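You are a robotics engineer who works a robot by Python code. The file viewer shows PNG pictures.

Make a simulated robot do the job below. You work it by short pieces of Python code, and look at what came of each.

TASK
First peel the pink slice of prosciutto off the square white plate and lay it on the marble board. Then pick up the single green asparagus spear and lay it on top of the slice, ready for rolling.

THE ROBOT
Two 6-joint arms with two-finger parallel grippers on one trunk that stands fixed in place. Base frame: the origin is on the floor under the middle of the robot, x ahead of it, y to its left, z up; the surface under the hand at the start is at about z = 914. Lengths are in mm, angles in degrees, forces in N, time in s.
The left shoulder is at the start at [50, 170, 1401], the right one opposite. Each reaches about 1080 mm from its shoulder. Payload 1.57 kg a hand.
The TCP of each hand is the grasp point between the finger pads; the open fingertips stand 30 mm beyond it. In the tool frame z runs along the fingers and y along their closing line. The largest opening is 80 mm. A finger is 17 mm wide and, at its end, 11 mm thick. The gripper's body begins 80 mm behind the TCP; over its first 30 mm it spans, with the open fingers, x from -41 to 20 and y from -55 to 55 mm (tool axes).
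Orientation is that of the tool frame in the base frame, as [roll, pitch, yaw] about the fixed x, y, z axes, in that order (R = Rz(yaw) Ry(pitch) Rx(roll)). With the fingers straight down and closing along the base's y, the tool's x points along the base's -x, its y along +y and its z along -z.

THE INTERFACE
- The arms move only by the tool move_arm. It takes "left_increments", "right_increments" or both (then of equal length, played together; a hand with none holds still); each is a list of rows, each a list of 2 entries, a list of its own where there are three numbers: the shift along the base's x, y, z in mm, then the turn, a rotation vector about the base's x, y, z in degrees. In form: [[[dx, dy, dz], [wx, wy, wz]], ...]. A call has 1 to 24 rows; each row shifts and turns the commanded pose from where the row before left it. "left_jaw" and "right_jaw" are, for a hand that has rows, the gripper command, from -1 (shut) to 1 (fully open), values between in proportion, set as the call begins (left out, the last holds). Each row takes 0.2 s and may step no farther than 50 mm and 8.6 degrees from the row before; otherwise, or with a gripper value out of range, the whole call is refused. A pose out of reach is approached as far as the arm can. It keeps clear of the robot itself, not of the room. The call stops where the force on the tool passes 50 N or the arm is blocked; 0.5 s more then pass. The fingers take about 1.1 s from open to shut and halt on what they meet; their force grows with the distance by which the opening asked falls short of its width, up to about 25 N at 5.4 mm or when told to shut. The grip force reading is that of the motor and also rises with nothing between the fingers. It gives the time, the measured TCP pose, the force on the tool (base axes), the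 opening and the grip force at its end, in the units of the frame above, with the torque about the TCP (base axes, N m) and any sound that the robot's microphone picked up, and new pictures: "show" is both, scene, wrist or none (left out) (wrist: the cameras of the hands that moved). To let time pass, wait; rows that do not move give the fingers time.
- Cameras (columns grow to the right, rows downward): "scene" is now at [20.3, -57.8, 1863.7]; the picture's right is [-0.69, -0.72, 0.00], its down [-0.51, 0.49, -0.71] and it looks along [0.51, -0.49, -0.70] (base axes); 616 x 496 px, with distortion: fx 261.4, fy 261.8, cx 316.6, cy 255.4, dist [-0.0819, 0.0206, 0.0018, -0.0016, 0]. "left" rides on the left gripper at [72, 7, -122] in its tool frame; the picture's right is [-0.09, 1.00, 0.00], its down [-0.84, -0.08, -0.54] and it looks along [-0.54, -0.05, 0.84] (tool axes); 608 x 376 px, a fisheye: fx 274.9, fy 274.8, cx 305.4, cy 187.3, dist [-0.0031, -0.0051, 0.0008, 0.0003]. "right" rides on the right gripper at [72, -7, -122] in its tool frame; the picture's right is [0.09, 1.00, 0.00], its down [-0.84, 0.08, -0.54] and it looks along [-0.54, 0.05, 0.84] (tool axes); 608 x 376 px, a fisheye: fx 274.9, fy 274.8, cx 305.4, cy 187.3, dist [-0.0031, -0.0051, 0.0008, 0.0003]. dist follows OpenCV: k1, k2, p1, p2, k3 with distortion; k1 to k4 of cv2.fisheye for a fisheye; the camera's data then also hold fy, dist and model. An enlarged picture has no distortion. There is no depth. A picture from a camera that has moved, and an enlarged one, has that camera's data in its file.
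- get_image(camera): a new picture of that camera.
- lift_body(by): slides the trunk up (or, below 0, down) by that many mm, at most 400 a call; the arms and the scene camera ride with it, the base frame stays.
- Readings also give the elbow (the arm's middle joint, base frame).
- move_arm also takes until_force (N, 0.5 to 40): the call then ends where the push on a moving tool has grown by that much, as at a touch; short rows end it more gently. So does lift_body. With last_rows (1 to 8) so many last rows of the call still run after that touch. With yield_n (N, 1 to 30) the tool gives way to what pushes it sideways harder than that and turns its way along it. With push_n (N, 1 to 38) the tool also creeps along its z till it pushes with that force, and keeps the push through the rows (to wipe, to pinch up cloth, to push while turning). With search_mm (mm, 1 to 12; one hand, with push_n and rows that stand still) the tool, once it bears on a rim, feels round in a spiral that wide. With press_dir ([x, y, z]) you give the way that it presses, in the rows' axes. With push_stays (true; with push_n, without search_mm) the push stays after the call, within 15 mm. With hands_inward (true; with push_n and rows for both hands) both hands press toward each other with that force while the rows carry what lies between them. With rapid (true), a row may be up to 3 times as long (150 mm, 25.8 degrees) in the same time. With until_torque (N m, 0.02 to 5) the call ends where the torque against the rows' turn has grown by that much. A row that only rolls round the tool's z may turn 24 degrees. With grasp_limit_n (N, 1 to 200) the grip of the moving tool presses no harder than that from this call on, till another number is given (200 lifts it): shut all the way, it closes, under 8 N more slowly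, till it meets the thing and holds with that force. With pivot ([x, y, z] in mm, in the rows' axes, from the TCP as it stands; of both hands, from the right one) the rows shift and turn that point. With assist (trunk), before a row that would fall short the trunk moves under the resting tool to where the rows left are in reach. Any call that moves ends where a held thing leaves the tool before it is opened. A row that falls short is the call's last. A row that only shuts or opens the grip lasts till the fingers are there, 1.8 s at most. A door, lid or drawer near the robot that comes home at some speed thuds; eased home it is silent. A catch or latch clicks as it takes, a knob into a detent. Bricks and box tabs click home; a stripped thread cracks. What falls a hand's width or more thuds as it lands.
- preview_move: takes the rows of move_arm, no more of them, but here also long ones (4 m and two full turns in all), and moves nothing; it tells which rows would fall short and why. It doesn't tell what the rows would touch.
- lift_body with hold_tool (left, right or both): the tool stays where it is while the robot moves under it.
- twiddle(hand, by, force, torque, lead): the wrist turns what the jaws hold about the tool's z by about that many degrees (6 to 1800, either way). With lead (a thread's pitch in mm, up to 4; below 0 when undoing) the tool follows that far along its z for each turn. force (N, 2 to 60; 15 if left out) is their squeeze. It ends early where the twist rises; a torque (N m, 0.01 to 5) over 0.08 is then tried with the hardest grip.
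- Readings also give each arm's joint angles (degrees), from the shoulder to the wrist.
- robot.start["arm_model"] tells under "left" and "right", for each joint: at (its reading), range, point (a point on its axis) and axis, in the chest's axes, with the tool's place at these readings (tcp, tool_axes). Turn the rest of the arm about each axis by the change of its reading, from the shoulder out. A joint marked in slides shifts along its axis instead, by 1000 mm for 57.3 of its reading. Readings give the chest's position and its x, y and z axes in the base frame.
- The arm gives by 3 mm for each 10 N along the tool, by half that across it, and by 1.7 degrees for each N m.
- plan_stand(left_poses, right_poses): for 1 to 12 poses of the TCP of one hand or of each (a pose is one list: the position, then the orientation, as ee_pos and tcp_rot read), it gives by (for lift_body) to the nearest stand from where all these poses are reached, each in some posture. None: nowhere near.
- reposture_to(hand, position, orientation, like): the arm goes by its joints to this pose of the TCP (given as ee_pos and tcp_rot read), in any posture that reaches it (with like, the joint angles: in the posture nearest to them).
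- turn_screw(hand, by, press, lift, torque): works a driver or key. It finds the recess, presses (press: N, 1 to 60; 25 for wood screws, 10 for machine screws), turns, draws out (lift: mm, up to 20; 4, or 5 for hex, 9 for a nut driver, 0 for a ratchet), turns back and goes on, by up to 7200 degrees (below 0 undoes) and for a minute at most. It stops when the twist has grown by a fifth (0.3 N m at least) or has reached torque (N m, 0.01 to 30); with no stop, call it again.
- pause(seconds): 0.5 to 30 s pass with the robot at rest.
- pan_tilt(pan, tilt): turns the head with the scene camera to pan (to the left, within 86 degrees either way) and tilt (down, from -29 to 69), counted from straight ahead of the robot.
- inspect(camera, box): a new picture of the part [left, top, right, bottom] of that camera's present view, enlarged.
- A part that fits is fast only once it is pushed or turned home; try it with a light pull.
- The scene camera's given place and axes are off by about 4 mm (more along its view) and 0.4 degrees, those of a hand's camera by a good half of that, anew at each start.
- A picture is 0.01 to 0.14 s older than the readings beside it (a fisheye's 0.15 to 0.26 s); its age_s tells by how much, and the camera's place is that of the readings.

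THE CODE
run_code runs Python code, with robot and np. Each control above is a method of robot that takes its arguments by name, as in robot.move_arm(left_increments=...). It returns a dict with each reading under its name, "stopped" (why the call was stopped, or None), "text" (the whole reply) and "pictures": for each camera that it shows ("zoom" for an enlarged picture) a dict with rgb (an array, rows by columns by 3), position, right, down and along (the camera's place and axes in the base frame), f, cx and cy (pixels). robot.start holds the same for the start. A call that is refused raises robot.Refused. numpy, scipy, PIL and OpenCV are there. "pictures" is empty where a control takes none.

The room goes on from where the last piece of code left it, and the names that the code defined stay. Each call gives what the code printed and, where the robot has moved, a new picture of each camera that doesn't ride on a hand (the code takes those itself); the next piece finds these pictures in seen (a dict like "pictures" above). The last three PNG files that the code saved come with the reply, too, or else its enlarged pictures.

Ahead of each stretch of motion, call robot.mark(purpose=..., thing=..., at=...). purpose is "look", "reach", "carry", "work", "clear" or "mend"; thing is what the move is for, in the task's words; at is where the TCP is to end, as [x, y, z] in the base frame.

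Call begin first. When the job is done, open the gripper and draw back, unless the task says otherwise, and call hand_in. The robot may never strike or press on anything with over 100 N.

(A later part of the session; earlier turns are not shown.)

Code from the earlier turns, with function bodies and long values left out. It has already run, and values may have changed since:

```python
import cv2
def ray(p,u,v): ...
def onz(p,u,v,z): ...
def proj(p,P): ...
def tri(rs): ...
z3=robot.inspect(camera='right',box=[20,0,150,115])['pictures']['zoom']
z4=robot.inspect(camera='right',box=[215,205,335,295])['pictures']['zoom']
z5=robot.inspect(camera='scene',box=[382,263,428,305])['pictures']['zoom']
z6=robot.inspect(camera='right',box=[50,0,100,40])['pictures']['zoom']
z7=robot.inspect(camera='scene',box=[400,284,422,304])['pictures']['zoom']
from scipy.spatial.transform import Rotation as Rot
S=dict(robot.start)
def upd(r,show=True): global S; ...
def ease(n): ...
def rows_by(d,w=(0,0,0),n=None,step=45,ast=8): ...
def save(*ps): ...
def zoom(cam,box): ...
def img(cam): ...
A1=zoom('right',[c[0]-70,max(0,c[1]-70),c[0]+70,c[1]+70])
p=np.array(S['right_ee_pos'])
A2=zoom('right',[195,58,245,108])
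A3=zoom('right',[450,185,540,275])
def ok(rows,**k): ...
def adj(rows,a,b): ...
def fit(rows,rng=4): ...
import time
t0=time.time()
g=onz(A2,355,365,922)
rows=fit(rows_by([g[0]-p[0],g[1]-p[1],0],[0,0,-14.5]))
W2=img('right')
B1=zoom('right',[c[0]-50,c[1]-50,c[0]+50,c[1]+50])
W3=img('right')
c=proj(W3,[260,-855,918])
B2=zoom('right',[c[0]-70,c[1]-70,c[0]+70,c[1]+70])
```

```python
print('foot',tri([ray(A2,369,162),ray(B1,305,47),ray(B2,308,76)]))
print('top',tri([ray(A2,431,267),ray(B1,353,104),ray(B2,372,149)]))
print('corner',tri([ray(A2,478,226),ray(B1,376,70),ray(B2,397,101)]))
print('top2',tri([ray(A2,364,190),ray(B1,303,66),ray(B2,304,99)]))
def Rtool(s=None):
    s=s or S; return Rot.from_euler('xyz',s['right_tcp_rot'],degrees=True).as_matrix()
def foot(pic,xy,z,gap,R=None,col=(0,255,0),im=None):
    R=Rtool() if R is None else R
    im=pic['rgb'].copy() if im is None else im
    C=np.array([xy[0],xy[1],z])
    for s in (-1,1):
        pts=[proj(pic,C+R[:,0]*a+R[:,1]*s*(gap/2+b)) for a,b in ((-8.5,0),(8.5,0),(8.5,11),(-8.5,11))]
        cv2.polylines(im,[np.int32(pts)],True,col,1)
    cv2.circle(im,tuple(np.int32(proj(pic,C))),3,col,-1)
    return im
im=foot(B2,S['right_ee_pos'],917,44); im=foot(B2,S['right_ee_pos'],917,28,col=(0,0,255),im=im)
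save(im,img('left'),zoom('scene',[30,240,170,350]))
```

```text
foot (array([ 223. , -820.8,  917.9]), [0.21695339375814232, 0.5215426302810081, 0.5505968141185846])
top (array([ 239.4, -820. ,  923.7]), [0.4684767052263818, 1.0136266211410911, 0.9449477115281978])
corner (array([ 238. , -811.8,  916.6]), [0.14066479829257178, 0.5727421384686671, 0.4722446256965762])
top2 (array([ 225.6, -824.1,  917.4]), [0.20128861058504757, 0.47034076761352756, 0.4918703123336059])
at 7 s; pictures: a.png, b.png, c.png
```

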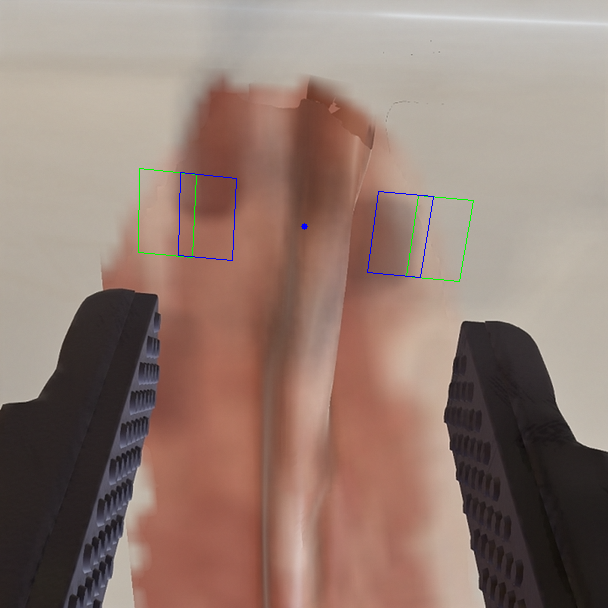

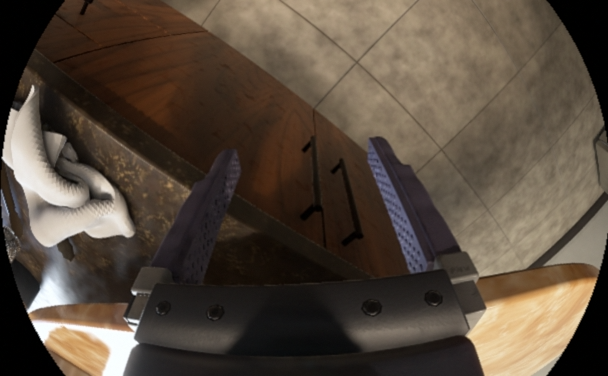

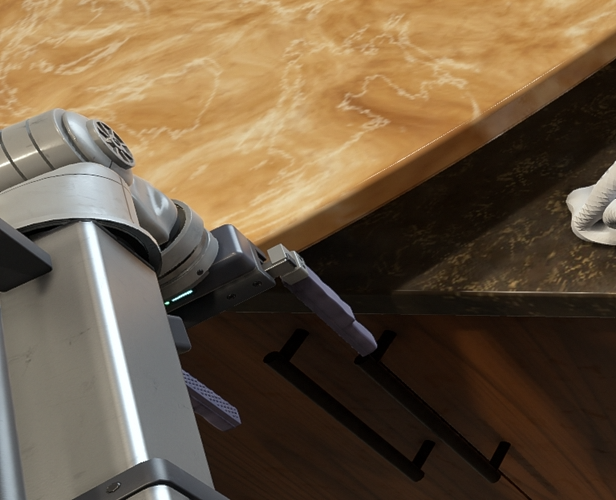

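```python
robot.mark(purpose='reach',thing='pink slice of prosciutto',at=[246.5,-839,947])
upd(robot.move_arm(right_increments=fit(rows_by([2.2,2.0,0],n=2)),right_jaw=27/40-1))
upd(robot.lift_body(by=950.5-S['right_ee_pos'][2]))
upd(robot.lift_body(by=-4,until_force=2.5))
print(S['text'])
W4=img('right');C1=zoom('right',[235,80,375,220]);save(W4,C1)
```

```text
fit a -0.25 b [np.float64(-2.75), np.float64(-2.25), np.float64(-1.75), np.float64(-1.25), np.float64(-0.75), np.float64(-0.25), np.float64(0.25), np.float64(0.75), np.float64(1.25), np.float64(1.75), np.float64(2.25)]
t 7.8 pos [246.1, -838.0, 1010.0] rot [179.8, 0.1, 131.5] F [-0.4, -1.0, -0.3] gap 27.0 gf 0.0 stop None | LF [0.1, -0.2, -0.1] J [73.7, 0.0, 8.5, 8.5, 0.2, -90.0, -25.2]
t 9.1 pos [246.3, -838.7, 950.1] rot [179.9, 0.1, 131.5] F [0.3, 0.0, 0.1] gap 27.0 gf 0.0 stop None | LF [0.7, 0.4, -0.4] J [73.6, 0.0, 8.5, 8.5, 0.1, -90.0, -25.2]
t 10.0 pos [245.8, -838.7, 950.0] rot [179.9, 0.1, 131.5] F [-0.1, 0.5, 2.6] gap 27.0 gf 0.0 stop the force on the tool changed by as much as was asked; the commanded pose is now the measured one | LF [0.1, 0.1, 0.2] J [73.7, 0.0, 8.5, 8.5, 0.1, -90.0, -25.2]
time_s: 10.0
left_ee_pos: [793.8, 169.3, 950.3]
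left_tcp_rot: [179.9, 0.0, -179.9]
left_wrist_force: [0.1, 0.1, 0.2]
left_ft_torque: [0.0, -0.02, 0.05]
left_finger_gap: 80.1
left_finger_force: 0.1
left_joint angles: [0.0, 0.0, 9.1, 10.5, 0.0, -90.0, 0.0]
left_elbow: [694.6, 168.9, 1170.3]
right_ee_pos: [245.8, -838.7, 950.0]
right_tcp_rot: [179.9, 0.1, 131.5]
right_wrist_force: [-0.1, 0.5, 2.6]
right_ft_torque: [0.0, 0.03, -0.04]
right_finger_gap: 27.0
right_finger_force: 0.0
right_joint angles: [73.7, 0.0, 8.5, 8.5, 0.1, -90.0, -25.2]
right_elbow: [218.1, -739.9, 1171.2]
trunk travel left (down, up): [-676.0, 294.0]
chest position: [0.7, -0.4, 1170.8]
chest axes: [[1.0, 0.0, -0.0002], [0.0, 1.0, 0.0006], [0.0002, -0.0006, 1.0]]
head pan, tilt: [-43.8, 44.7]
stopped: the force on the tool changed by as much as was asked; the commanded pose is now the measured one
at 10 s; pictures: scene, a.png, b.png
```

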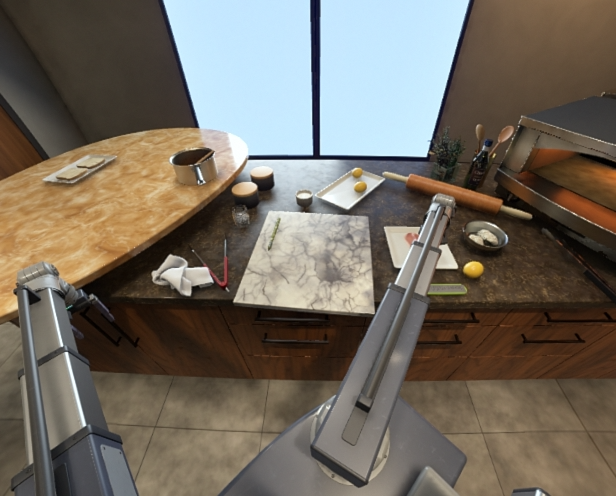

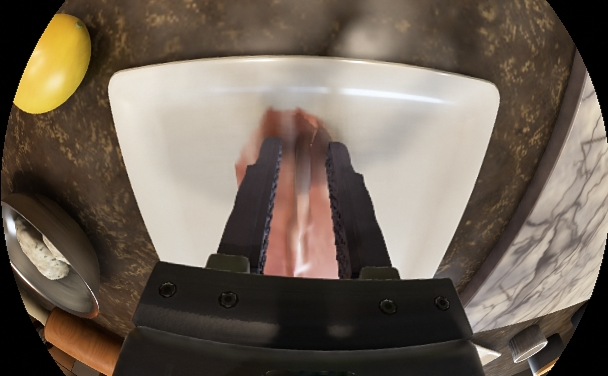

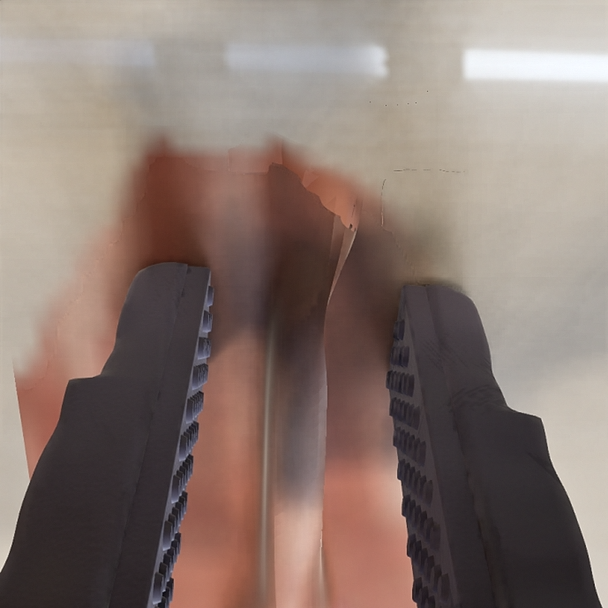

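```python
print('dot',tri([ray(B2,431,41),ray(C1,428,91),ray(B1,394,21)]))
print('corner',tri([ray(B2,397,101),ray(C1,396,171),ray(B1,376,70)]))
print('top',tri([ray(B2,372,149),ray(C1,353,230),ray(B1,353,104)]))
print('foot',tri([ray(B2,308,76),ray(C1,279,140),ray(B1,305,47)]))
R=Rtool();P=np.array(S['right_ee_pos'])
for L in (28,30,32,34):
    print(L,[proj(C1,P+R@np.array([a,s*13.5,L])) for s in (-1,1) for a in (8.5,6)])
```

```text
dot (array([ 232.8, -801.2,  918.8]), [1.7317368567732991, 0.830876025487811, 1.0595983305825456])
corner (array([ 237.6, -811.7,  918.4]), [0.5266933584878982, 0.18883303690550077, 0.4137495533540422])
top (array([ 238.8, -820.3,  924.2]), [1.3860204581121287, 0.9163565209850222, 0.47494144096959373])
foot (array([ 222.9, -820.6,  919.5]), [0.39907172149523384, 0.31219356689438305, 0.6030054317150125])
28 [array([207.7, 282. ]), array([206.9, 298.1]), array([394.5, 298. ]), array([392.2, 313.8])]
30 [array([208.7, 276.5]), array([207.9, 292.5]), array([393.6, 292.4]), array([391.3, 308.1])]
32 [array([209.7, 271.2]), array([208.9, 287. ]), array([392.6, 286.9]), array([390.4, 302.5])]
34 [array([210.7, 265.9]), array([209.9, 281.6]), array([391.7, 281.5]), array([389.5, 297. ])]
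at 10 s; pictures: none, as the robot has not moved
```

```python
robot.mark(purpose='work',thing='pink slice of prosciutto',at=[245.8,-838.7,950])
Z=[[0,0,0],[0,0,0]]
upd(robot.move_arm(right_increments=[Z],right_jaw=-1,grasp_limit_n=12))
print(S['text'].split('right_elbow')[1])
W5=img('right');C2=zoom('right',[235,80,375,220]);save(W5,C2,zoom('scene',[375,205,470,285]))
```

```text
t 11.9 pos [246.4, -839.2, 950.0] rot [179.9, -0.2, 131.4] F [0.4, 1.3, 3.3] gap 1.9 gf 17.9 stop None | LF [0.3, -0.1, 0.0] J [73.6, 0.0, 8.5, 8.5, 0.0, -90.2, -25.1]
: [217.7, -741.8, 1170.2]
right joints allow a turn about the tool's z of: [190.0, -140.0]
trunk travel left (down, up): [-676.0, 294.0]
chest position: [0.7, -0.4, 1170.8]
chest axes: [[1.0, 0.0, -0.0002], [0.0, 1.0, 0.0006], [0.0002, -0.0006, 1.0]]
head pan, tilt: [-43.8, 44.7]
at 12 s; pictures: scene, a.png, b.png, c.png
```

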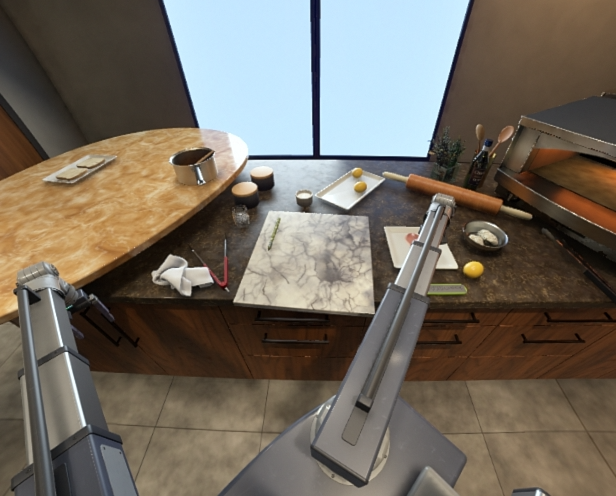

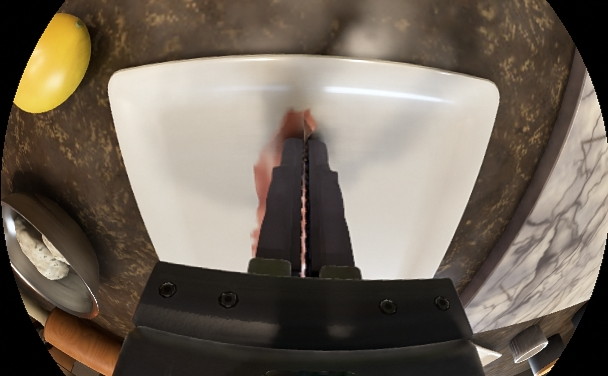

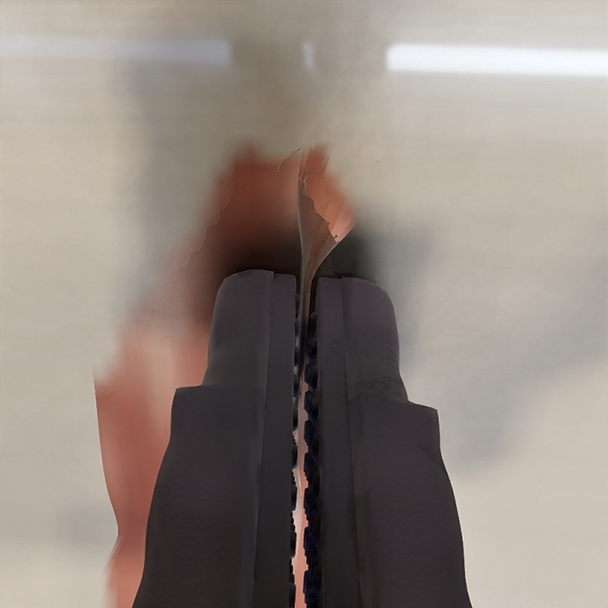

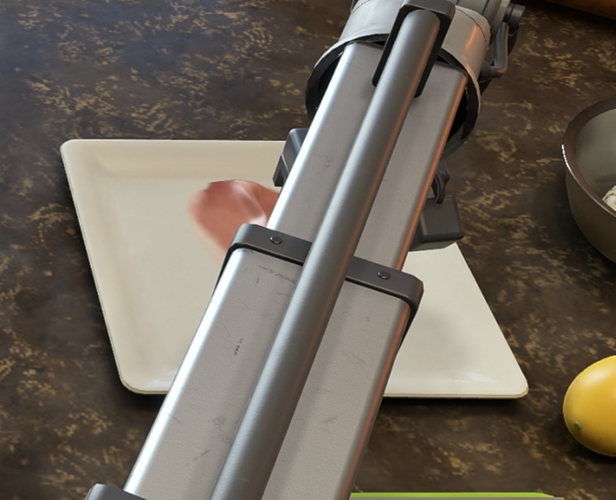

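```python
robot.mark(purpose='work',thing='pink slice of prosciutto',at=[290,-888,1135])
upd(robot.lift_body(by=50,until_force=8))
W6=img('right');C3=zoom('right',[205,70,405,290]);save(W6,C3,zoom('scene',[375,205,470,295]))
```

```text
t 15.5 pos [246.5, -838.8, 998.8] rot [179.9, -0.2, 131.4] F [0.1, -0.2, 0.4] gap 2.0 gf 12.8 stop None | LF [-0.1, 1.0, -0.1] J [73.6, 0.0, 8.5, 8.5, 0.0, -90.2, -25.1]
at 16 s; pictures: scene, a.png, b.png, c.png
```

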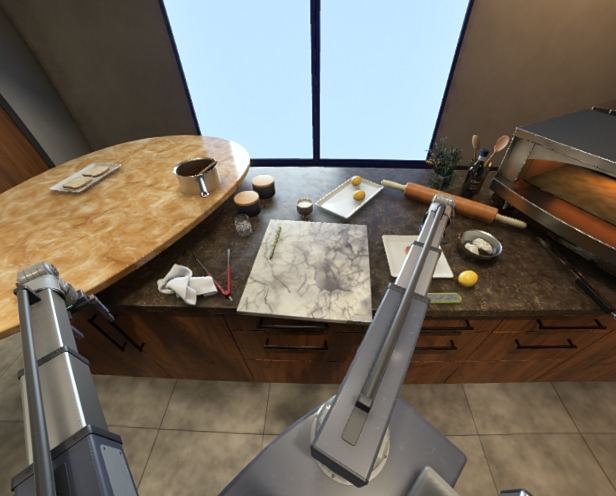

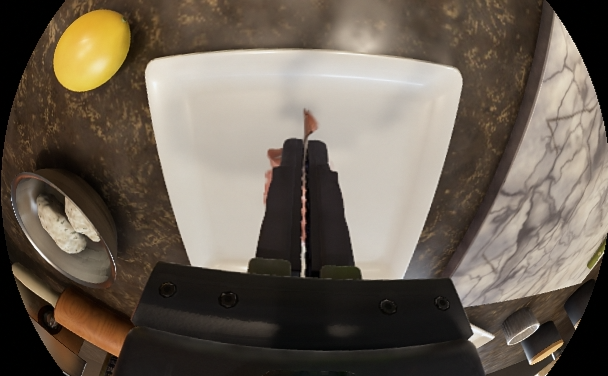

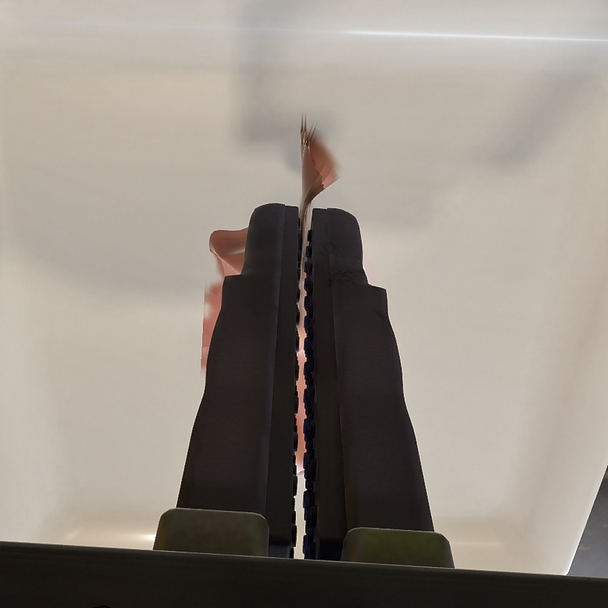

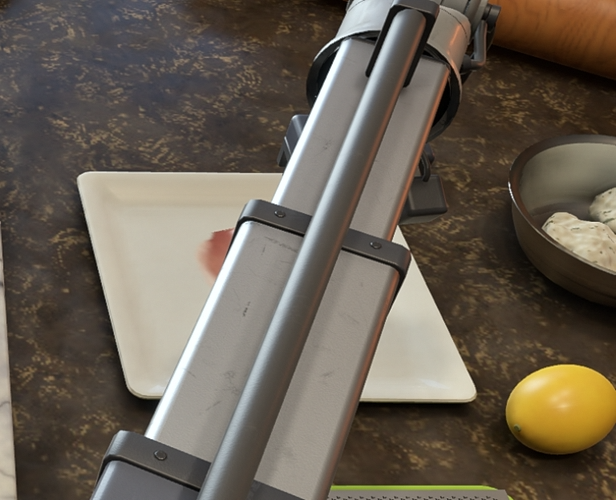

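```python
robot.mark(purpose='work',thing='pink slice of prosciutto',at=[246,-839,1140])
upd(robot.lift_body(by=141))
W7=img('right');C4=zoom('right',[235,50,375,190]);save(W7,C4,zoom('scene',[365,205,470,315]))
```

```text
t 17.7 pos [247.9, -838.3, 1138.8] rot [179.9, -0.2, 131.4] F [-0.4, -0.1, -0.2] gap 2.0 gf 13.1 stop None | LF [1.3, -0.9, 0.1] J [73.6, 0.0, 8.5, 8.5, 0.0, -90.2, -25.1]
at 18 s; pictures: scene, a.png, b.png, c.png
```

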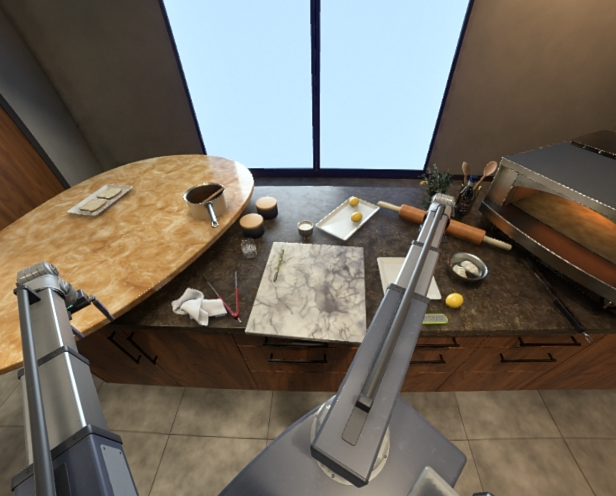

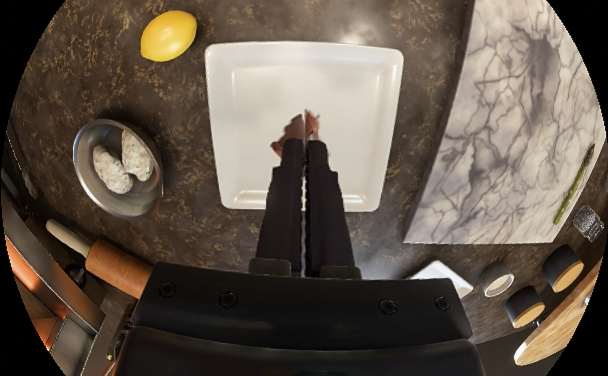

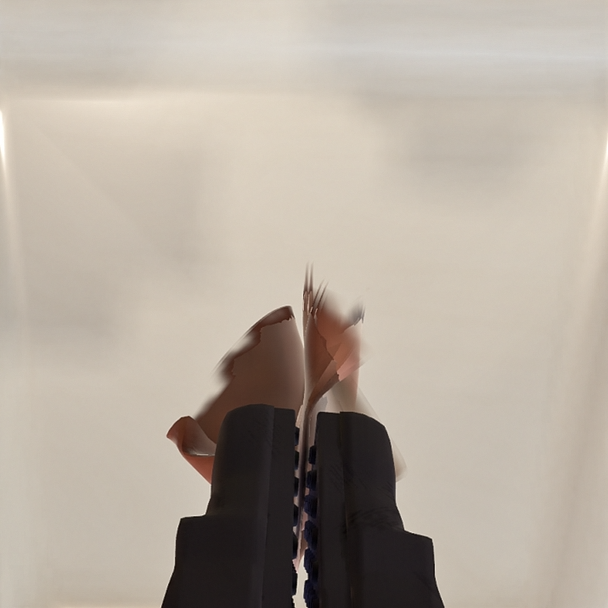

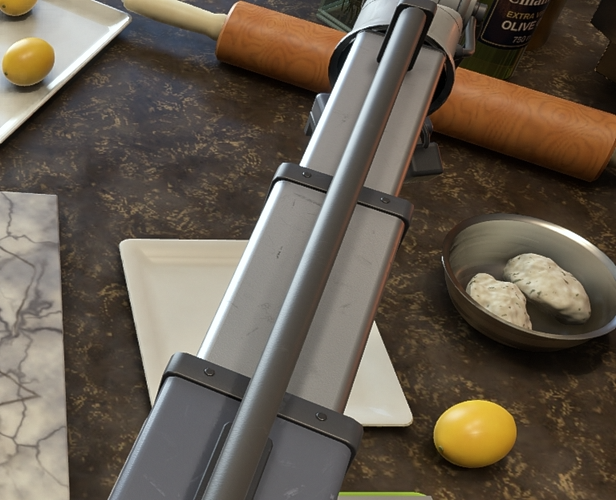

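```python
C5=zoom('right',[262,98,342,178])
def bright(z,g=0.6): return (255*(z['rgb']/255.)**g).astype(np.uint8)
im=bright(C5,0.8).copy()
P=np.array(S['right_ee_pos']);R=Rtool()
for d in (30,70,110,150,190):
    for x in (0,-30):
        q=proj(C5,P+R@np.array([x,0,d]));print(d,x,q, proj(C5,P+R@np.array([x,-30,d]))-q)
save(im)
```

```text
30 0 [339.7 434.1] [-358.2  -30.1]
30 -30 [308.7 727.4] [-326.6  -25. ]
70 0 [337.8 259.9] [-297.8  -26.4]
70 -30 [311.7 520.8] [-275.6  -22.6]
110 0 [336.4 135.7] [-254.8  -23.4]
110 -30 [313.9 369.6] [-238.4  -20.4]
150 0 [335.3  42.7] [-222.7  -21. ]
150 -30 [315.5 254.2] [-210.1  -18.6]
190 0 [334.5 -29.7] [-197.8  -19. ]
190 -30 [316.9 163.2] [-187.7  -17.1]
at 20 s; pictures: a.png
```

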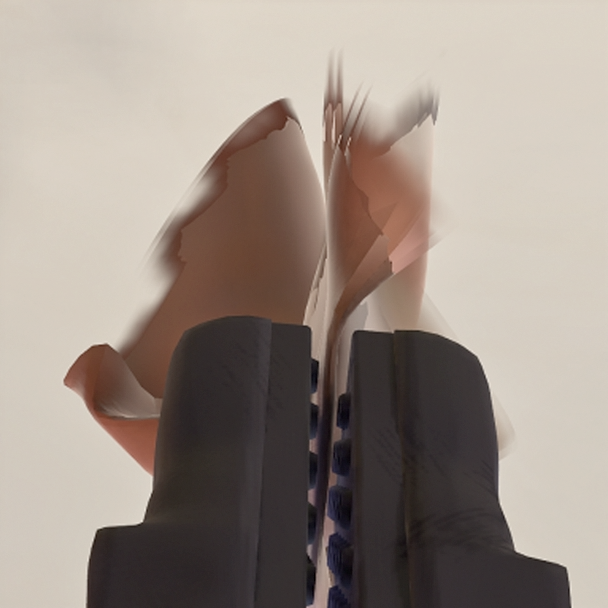

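```python
robot.mark(purpose='carry',thing='pink slice of prosciutto',at=[505,-580,966])
p=np.array(S['right_ee_pos'])
upd(robot.move_arm(right_increments=fit(rows_by([660-p[0],-580-p[1],0],[0,0,186-S['right_tcp_rot'][2]],n=20))))
print(S['text'].split('right_elbow')[1][:300])
D1=zoom('right',[245,78,365,198])
if np.linalg.norm(np.array(S['right_ee_pos'][:2])-[660,-580])<8 and S['right_finger_gap']>0.8:
    upd(robot.lift_body(by=932+30+135-S['right_ee_pos'][2]))
D2=zoom('right',[245,78,365,198])
save(D1,D2,zoom('scene',[245,200,365,320]))
```

```text
fit a -0.25 b [np.float64(-2.75), np.float64(-2.25), np.float64(-1.75), np.float64(-1.25)]
t 24.2 pos [624.8, -601.2, 1141.3] rot [179.8, 0.1, -178.4] F [0.1, 0.7, 0.5] gap 2.0 gf 12.6 stop None | LF [0.4, -0.3, 0.3] J [36.9, 0.0, 9.1, 9.1, 0.1, -90.1, -38.5]
: [544.8, -543.1, 1362.2]
right hand out of reach, approached as far as the arm can: row 17 (row 17: the arm can't take that pose from this posture; short by 11.0 mm and 1.0 degrees)
right joints allow a turn about the tool's z of: [210.0, -130.0]
trunk travel left (down, up): [-867.0, 103.0]
chest
at 24 s; pictures: scene, a.png, b.png, c.png
```

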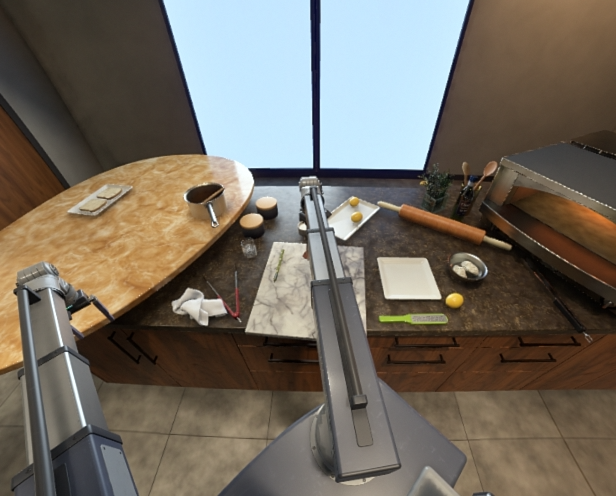

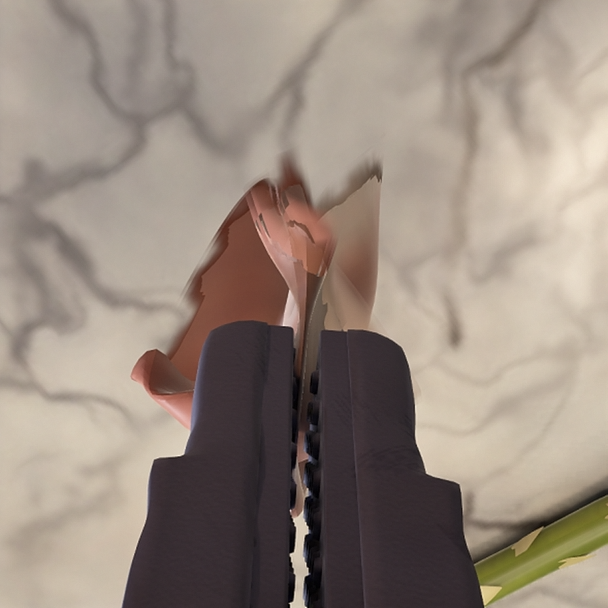

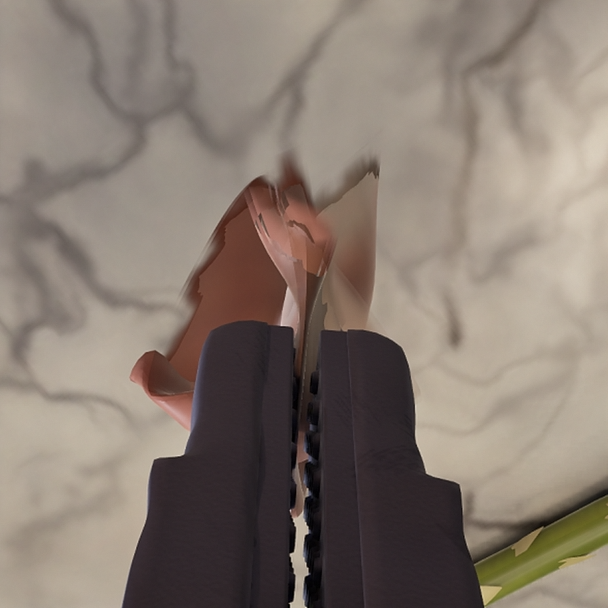

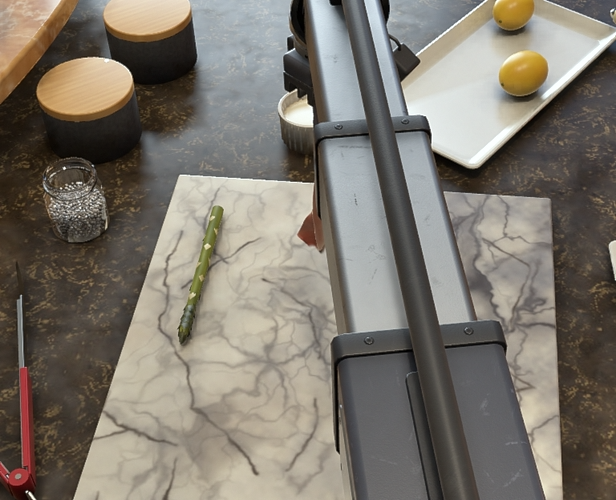

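```python
E1=zoom('scene',[292,228,322,258]);save(E1)
print(onz(E1,308,250,960))
P=np.array(S['right_ee_pos']);R=Rtool()
im=E1['rgb'].copy()
for uv,col in (((378,160),(0,255,0)),((262,175),(0,0,255)),((320,205),(255,255,0))):
    for z in (940,950,960,970,980,1000,1020):
        Q=onz(D2,*uv,z);q=proj(E1,Q);cv2.circle(im,tuple(np.int32(q)),2,col,-1);cv2.putText(im,str(z),tuple(np.int32(q)+[4,0]),0,0.3,col)
save(im)
```

```text
[ 746.8 -689.1  960. ]
at 27 s; pictures: a.png
```

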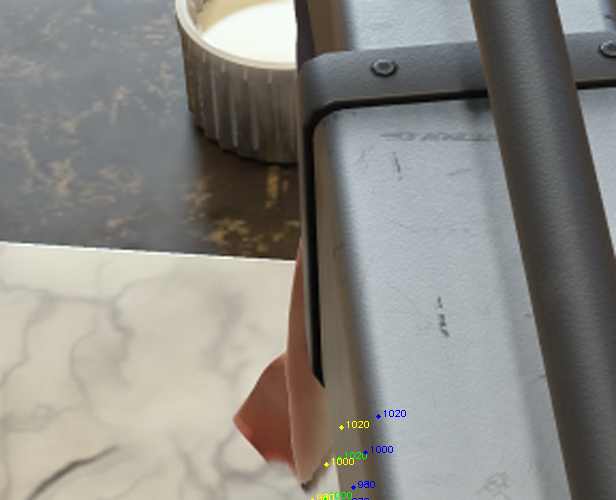

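```python
def ony(p,u,v,y):
    o,d=ray(p,u,v); return o+d*(y-o[1])/d[1]
for uv in [(235,420),(283,352),(270,462),(305,485),(300,245)]:
    print(uv,[ony(E1,*uv,y) for y in (-580,-595,-610,-625)])
print(tri([ray(E1,305,485),ray(D2,378,160)]))
D3=zoom('right',[255,150,355,280]);D4=zoom('right',[285,160,325,200]);save(bright(D3,0.7),bright(D4,.7),zoom('scene',[292,238,322,268]))
print([onz(D2,297,515,z) for z in (960,980,1000,1020,1040)])
```

```text
(235, 420) [array([ 658.6, -580. , 1014.1]), array([ 676.9, -595. ,  990.8]), array([ 695.3, -610. ,  967.5]), array([ 713.6, -625. ,  944.2])]
(283, 352) [array([ 634.2, -580. , 1060.1]), array([ 651.8, -595. , 1038.1]), array([ 669.5, -610. , 1016.1]), array([ 687.1, -625. ,  994.1])]
(270, 462) [array([ 642.6, -580. , 1007.1]), array([ 660.5, -595. ,  983.6]), array([ 678.4, -610. ,  960.1]), array([ 696.3, -625. ,  936.6])]
(305, 485) [array([ 626.4, -580. , 1008.9]), array([ 643.8, -595. ,  985.4]), array([ 661.3, -610. ,  962. ]), array([ 678.7, -625. ,  938.5])]
(300, 245) [array([ 624.7, -580. , 1109.2]), array([ 642. , -595. , 1088.7]), array([ 659.4, -610. , 1068.1]), array([ 676.7, -625. , 1047.5])]
(array([ 626.8, -584.7, 1003.5]), [3.591563823594974, 3.5915638235950973])
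[array([ 733.1, -590.1,  960. ]), array([ 721.2, -591.5,  980. ]), array([ 709.2, -592.8, 1000. ]), array([ 697.2, -594.2, 1020. ]), array([ 685.2, -595.5, 1040. ])]
at 30 s; pictures: a.png, b.png, c.png
```

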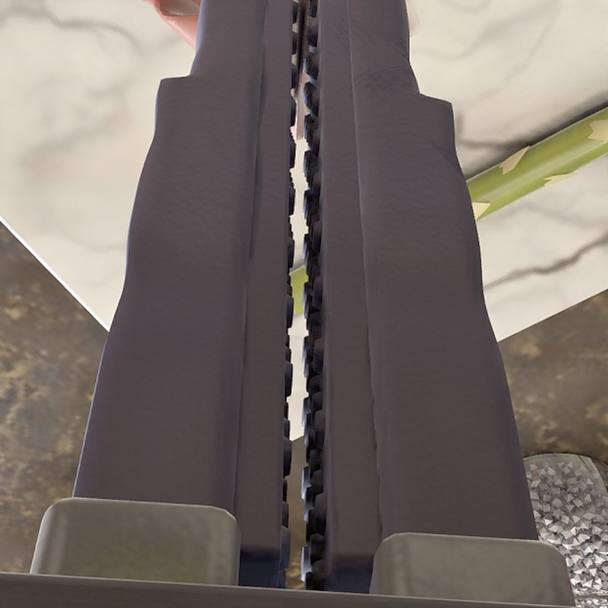

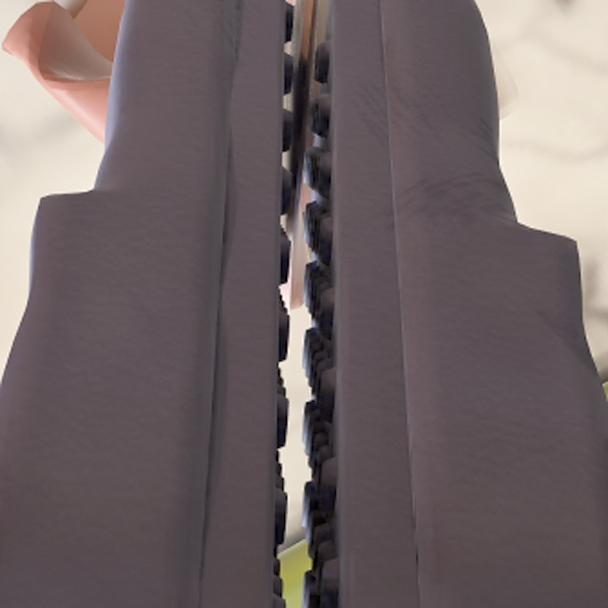

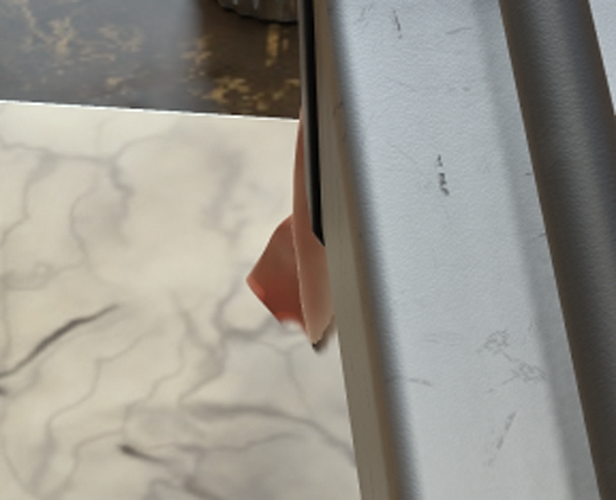

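```python
robot.mark(purpose='carry',thing='pink slice of prosciutto',at=[480,-605,966])
upd(robot.lift_body(by=933+30+108-S['right_ee_pos'][2]))
def look(Q,h=22,wb=[225,70,385,230]):
    sc=img('scene');c=proj(sc,Q)
    a=zoom('right',wb);b=zoom('scene',[c[0]-h*1.2,c[1]-h,c[0]+h*1.2,c[1]+h]);save(a,b);return a,b
F1,G1=look([650,-600,970])
```

```text
t 31.0 pos [624.8, -601.3, 1069.9] rot [179.8, 0.1, -178.4] F [0.1, 0.4, 0.6] gap 2.0 gf 12.6 stop None | LF [0.1, -0.5, 0.2] J [36.9, 0.0, 9.1, 9.1, 0.1, -90.1, -38.5]
at 31 s; pictures: scene, a.png, b.png
```

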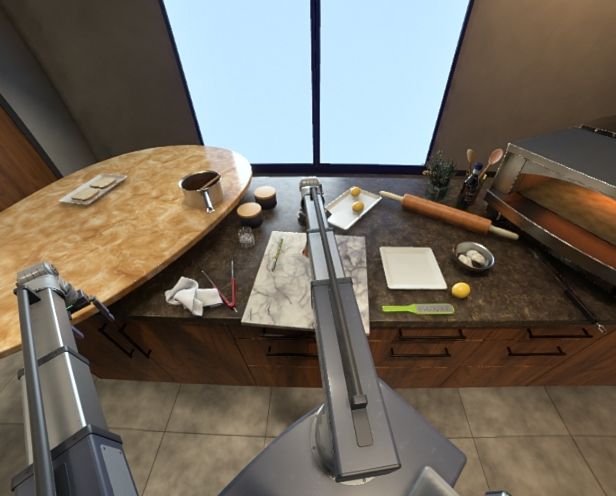

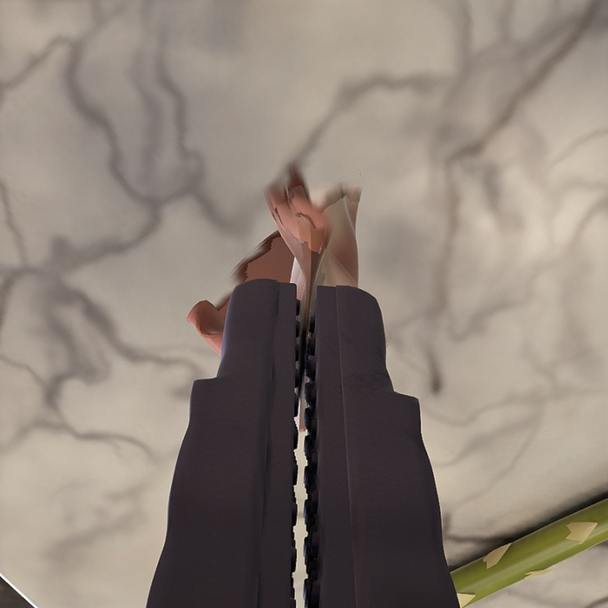

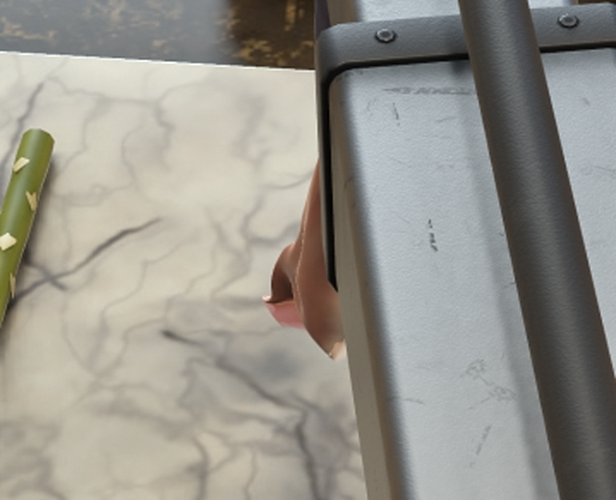

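```python
upd(robot.move_arm(right_increments=fit(rows_by([-70,0,0],n=7))))
F2,G2=look([620,-600,970])
```

```text
fit a -0.25 b [np.float64(-1.75), np.float64(-1.25), np.float64(-0.75), np.float64(-0.25), np.float64(0.25), np.float64(0.75), np.float64(1.25), np.float64(1.75), np.float64(2.25), np.float64(2.75)]
t 33.2 pos [555.4, -602.1, 1071.6] rot [179.8, 0.1, -178.4] F [-0.2, -0.8, 0.0] gap 2.0 gf 12.1 stop None | LF [-0.4, -0.1, 0.8] J [40.6, 0.0, 7.5, 7.6, 0.1, -90.1, -42.2]
at 33 s; pictures: scene, a.png, b.png
```

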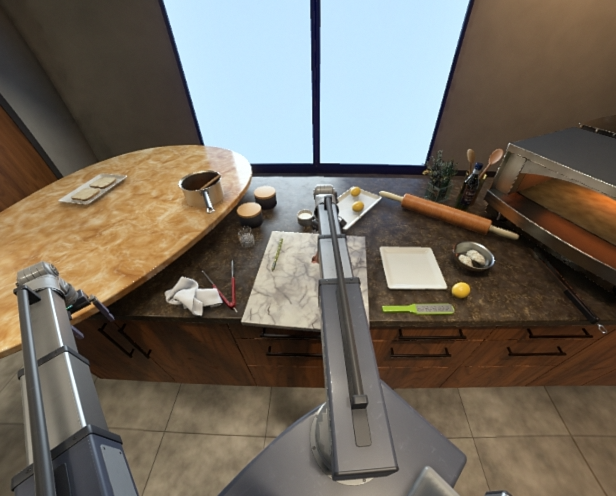

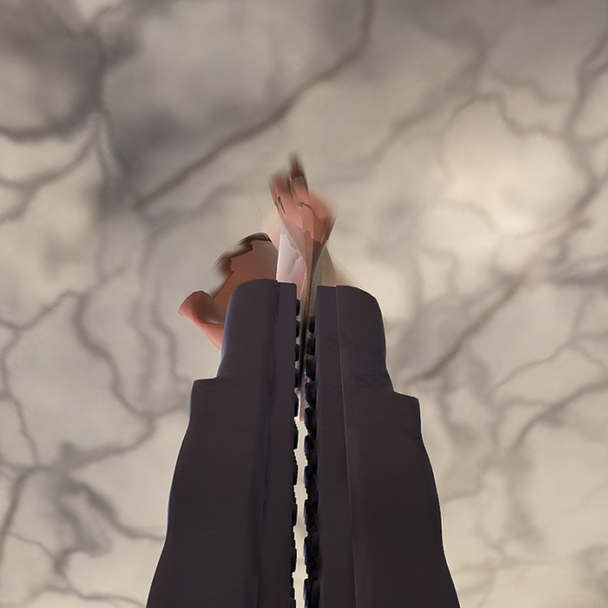

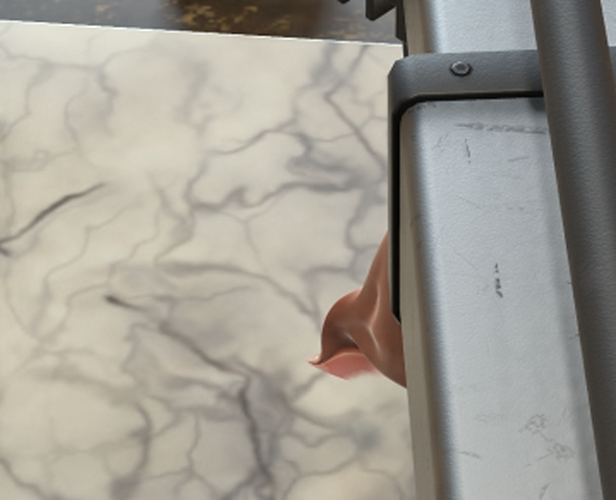

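```python
print([onz(G2,*uv,933) for uv in [(310,362),(348,379),(378,372),(405,388)]])
sc=img('scene');c=proj(sc,[600,-600,950]);print(c)
H=zoom('scene',[c[0]-10,c[1]-8,c[0]+10,c[1]+8]);print(H['f'],G2['f'])
q=np.int32(proj(H,[600,-600,955]))
crop=cv2.resize(H['rgb'][max(0,q[1]-130):q[1]+130,q[0]-130:q[0]+130],None,fx=3,fy=3,interpolation=cv2.INTER_CUBIC)
save(crop,bright(zoom('right',[265,100,340,175]),0.8))
```

```text
[array([ 608.8, -586.6,  933. ]), array([ 592.2, -590.9,  933. ]), array([ 586.9, -601.7,  933. ]), array([ 573.7, -603.3,  933. ])]
[314.3 258.6]
3706.6 2974.4
at 33 s; pictures: a.png, b.png
```

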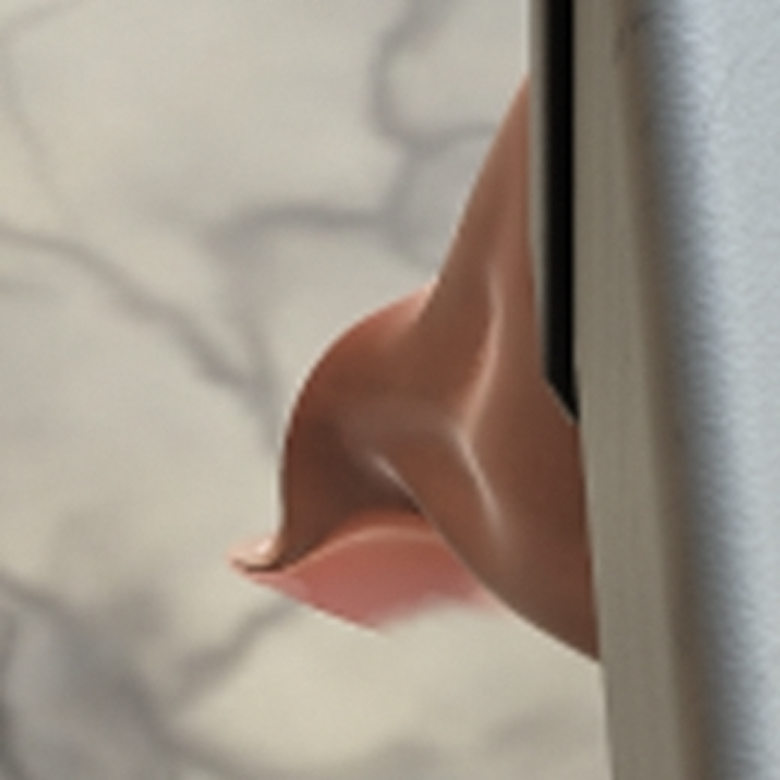

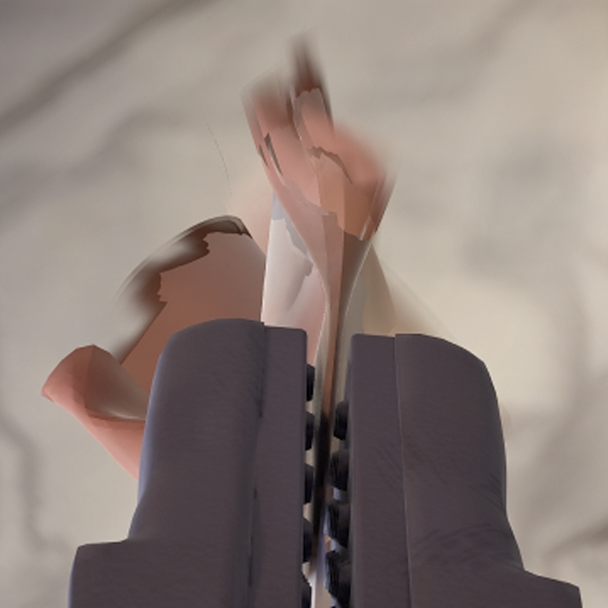

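```python
def fit2(rows,every=3):
    rows=[[list(map(float,r[0])),list(map(float,r[1]))] for r in rows]
    idx=sorted(set([0]+list(range(every,len(rows),every))+[len(rows)-1]));last=-1;log=[]
    for i in idx:
        def var(b):
            rr=[[list(r[0]),list(r[1])] for r in rows]
            for j in range(last+1,i+1): rr[j][0][2]+=b/(i-last)
            return rr
        good=[float(b) for b in np.arange(-4.5,4.6,0.75) if ok(var(float(b))[:i+1])]
        assert good,(i,robot.preview_move(right_increments=rows[:i+1])['text'])
        b=float(np.mean(good));rows=var(b);log.append((i,round(b,1),len(good)));last=i
    print('fit',log)
    return rows
def arc(dxy,th0,th1,dirdeg,n,L=220,zlin=False):
    s=np.r_[0,np.cumsum(ease(n))]
    th=np.radians(th0+(th1-th0)*s)
    a=np.radians(dirdeg);ax=np.array([np.sin(a),-np.cos(a),0])
    z=L*(1-np.cos(th))
    return [[[dxy[0]*(s[i+1]-s[i]),dxy[1]*(s[i+1]-s[i]),z[i+1]-z[i]],(ax*np.degrees(th[i+1]-th[i])).tolist()] for i in range(n)]
robot.mark(purpose='mend',thing='pink slice of prosciutto',at=[655,-592,1123])
rows=fit2(arc([100,10],0,40,2,10))
upd(robot.move_arm(right_increments=rows))
print(S['text'].split('right_elbow')[1][:200])
F3,G3=look([680,-592,1020],h=26,wb=[205,0,405,200])
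```

```text
fit [(0, -0.4, 6), (3, 0.0, 7), (6, 0.8, 7), (9, -1.1, 10)]
t 35.8 pos [655.7, -590.7, 1121.9] rot [179.7, 39.9, -178.4] F [-0.1, 0.4, -0.7] gap 2.0 gf 12.6 stop None | LF [-0.1, 0.5, 0.0] J [42.5, 0.0, 6.5, 6.5, 30.3, -62.6, -51.6]
: [440.3, -527.7, 1290.8]
right joints allow a turn about the tool's z of: [220.0, -120.0]
trunk travel left (down, up): [-797.0, 173.0]
chest position: [1.7, -0.3, 1290.1]
chest axes: [[1.0, 0.0, -0.
at 36 s; pictures: scene, a.png, b.png
```

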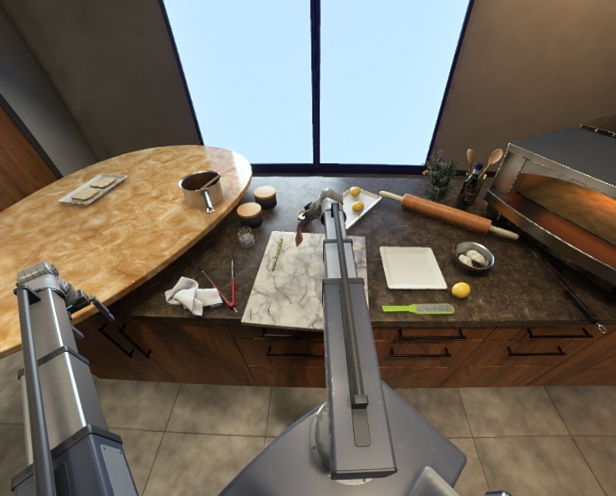

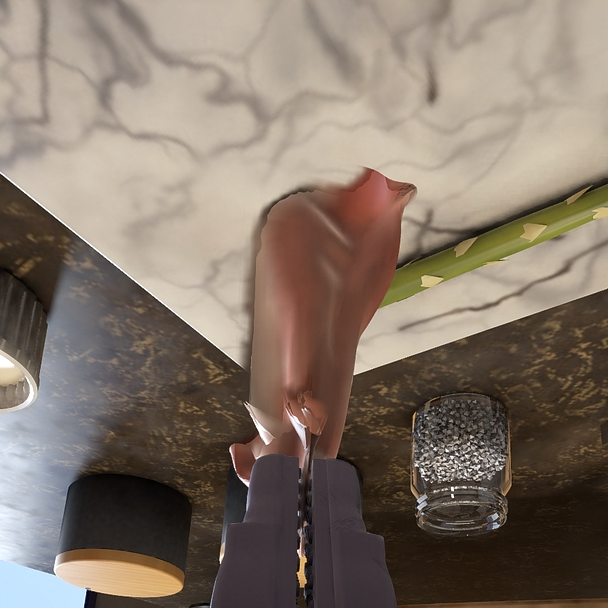

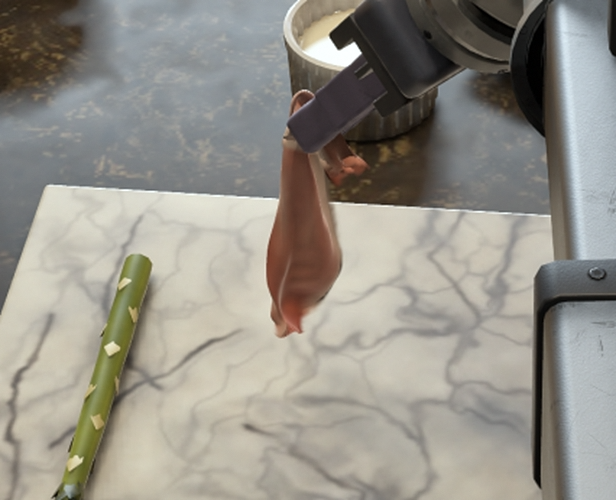

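```python
F4=zoom('right',[265,40,365,170]);G4=zoom('scene',[286,218,314,250])
crop=cv2.resize(G4['rgb'][30:470,150:470],None,fx=2,fy=2,interpolation=cv2.INTER_CUBIC)
save(bright(F4,0.75),bright({'rgb':crop},0.75))
print(tri([ray(F3,415,188),ray(G3,279,334)]),tri([ray(F3,364,167),ray(G3,303,334)]),tri([ray(F3,258,215),ray(G3,342,262)]))
```

```text
(array([ 670.8, -562.2,  998.4]), [0.9941438488968484, 0.9941438488970087]) (array([ 673.4, -577.1,  988.3]), [2.0482172176758886, 2.0482172176760023]) (array([ 679.1, -607.8, 1007.7]), [0.6688227864750759, 0.668822786475048])
at 38 s; pictures: a.png, b.png
```

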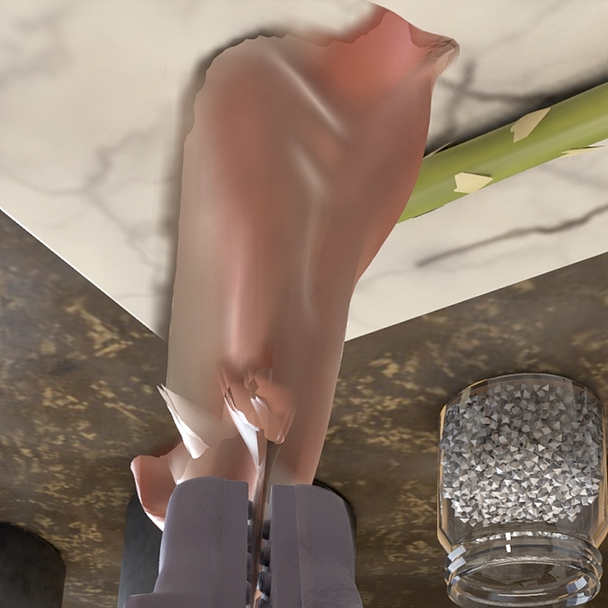

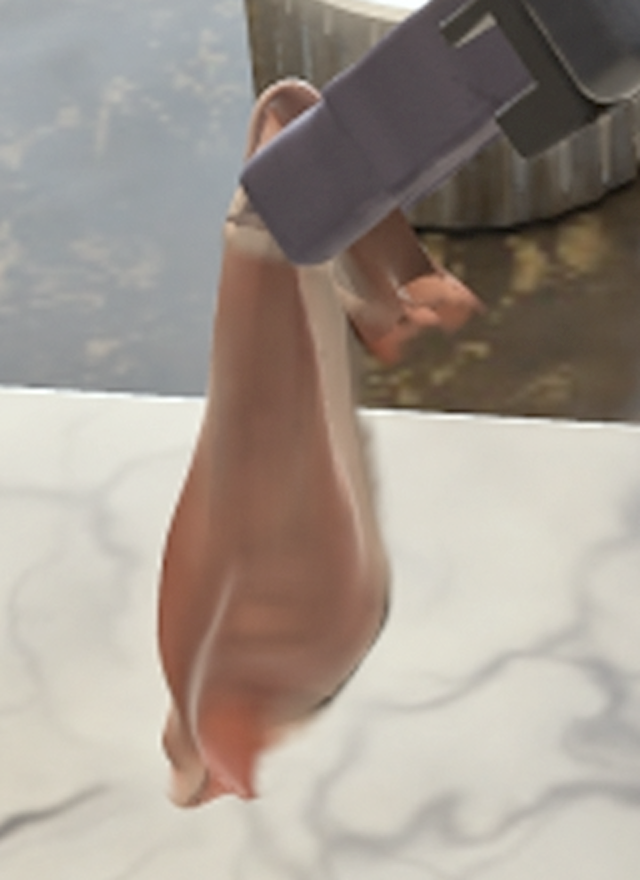

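```python
robot.mark(purpose='carry',thing='pink slice of prosciutto',at=[495,-600,966])
upd(robot.lift_body(by=-52))
rows=fit2(arc([-135,-8],40,0,2,14))
upd(robot.move_arm(right_increments=rows))
print(S['text'].split('right_elbow')[1][:200])
F5,G5=look([600,-595,945],h=24,wb=[205,60,405,260])
```

```text
t 39.7 pos [654.7, -590.6, 1070.1] rot [179.8, 39.8, -178.5] F [-0.2, 1.1, 0.6] gap 2.0 gf 12.3 stop None | LF [0.1, -0.6, -0.8] J [42.5, 0.0, 6.6, 6.6, 30.3, -62.7, -51.6]
fit [(0, 0.0, 9), (3, 0.0, 7), (6, 0.8, 7), (9, -0.8, 7), (12, 0.0, 7), (13, -0.4, 8)]
t 42.9 pos [520.2, -598.8, 1018.0] rot [179.9, -0.2, -178.5] F [0.0, 0.9, 0.6] gap 2.0 gf 12.7 stop None | LF [-0.1, -0.3, 0.1] J [42.3, 0.0, 6.8, 6.8, -0.1, -90.1, -44.0]
: [447.3, -530.6, 1239.7]
right joints allow a turn about the tool's z of: [0.0, 0.0]
trunk travel left (down, up): [-745.0, 225.0]
chest position: [0.2, -1.2, 1239.4]
chest axes: [[1.0, 0.0, -0.0006]
at 43 s; pictures: scene, a.png, b.png
```

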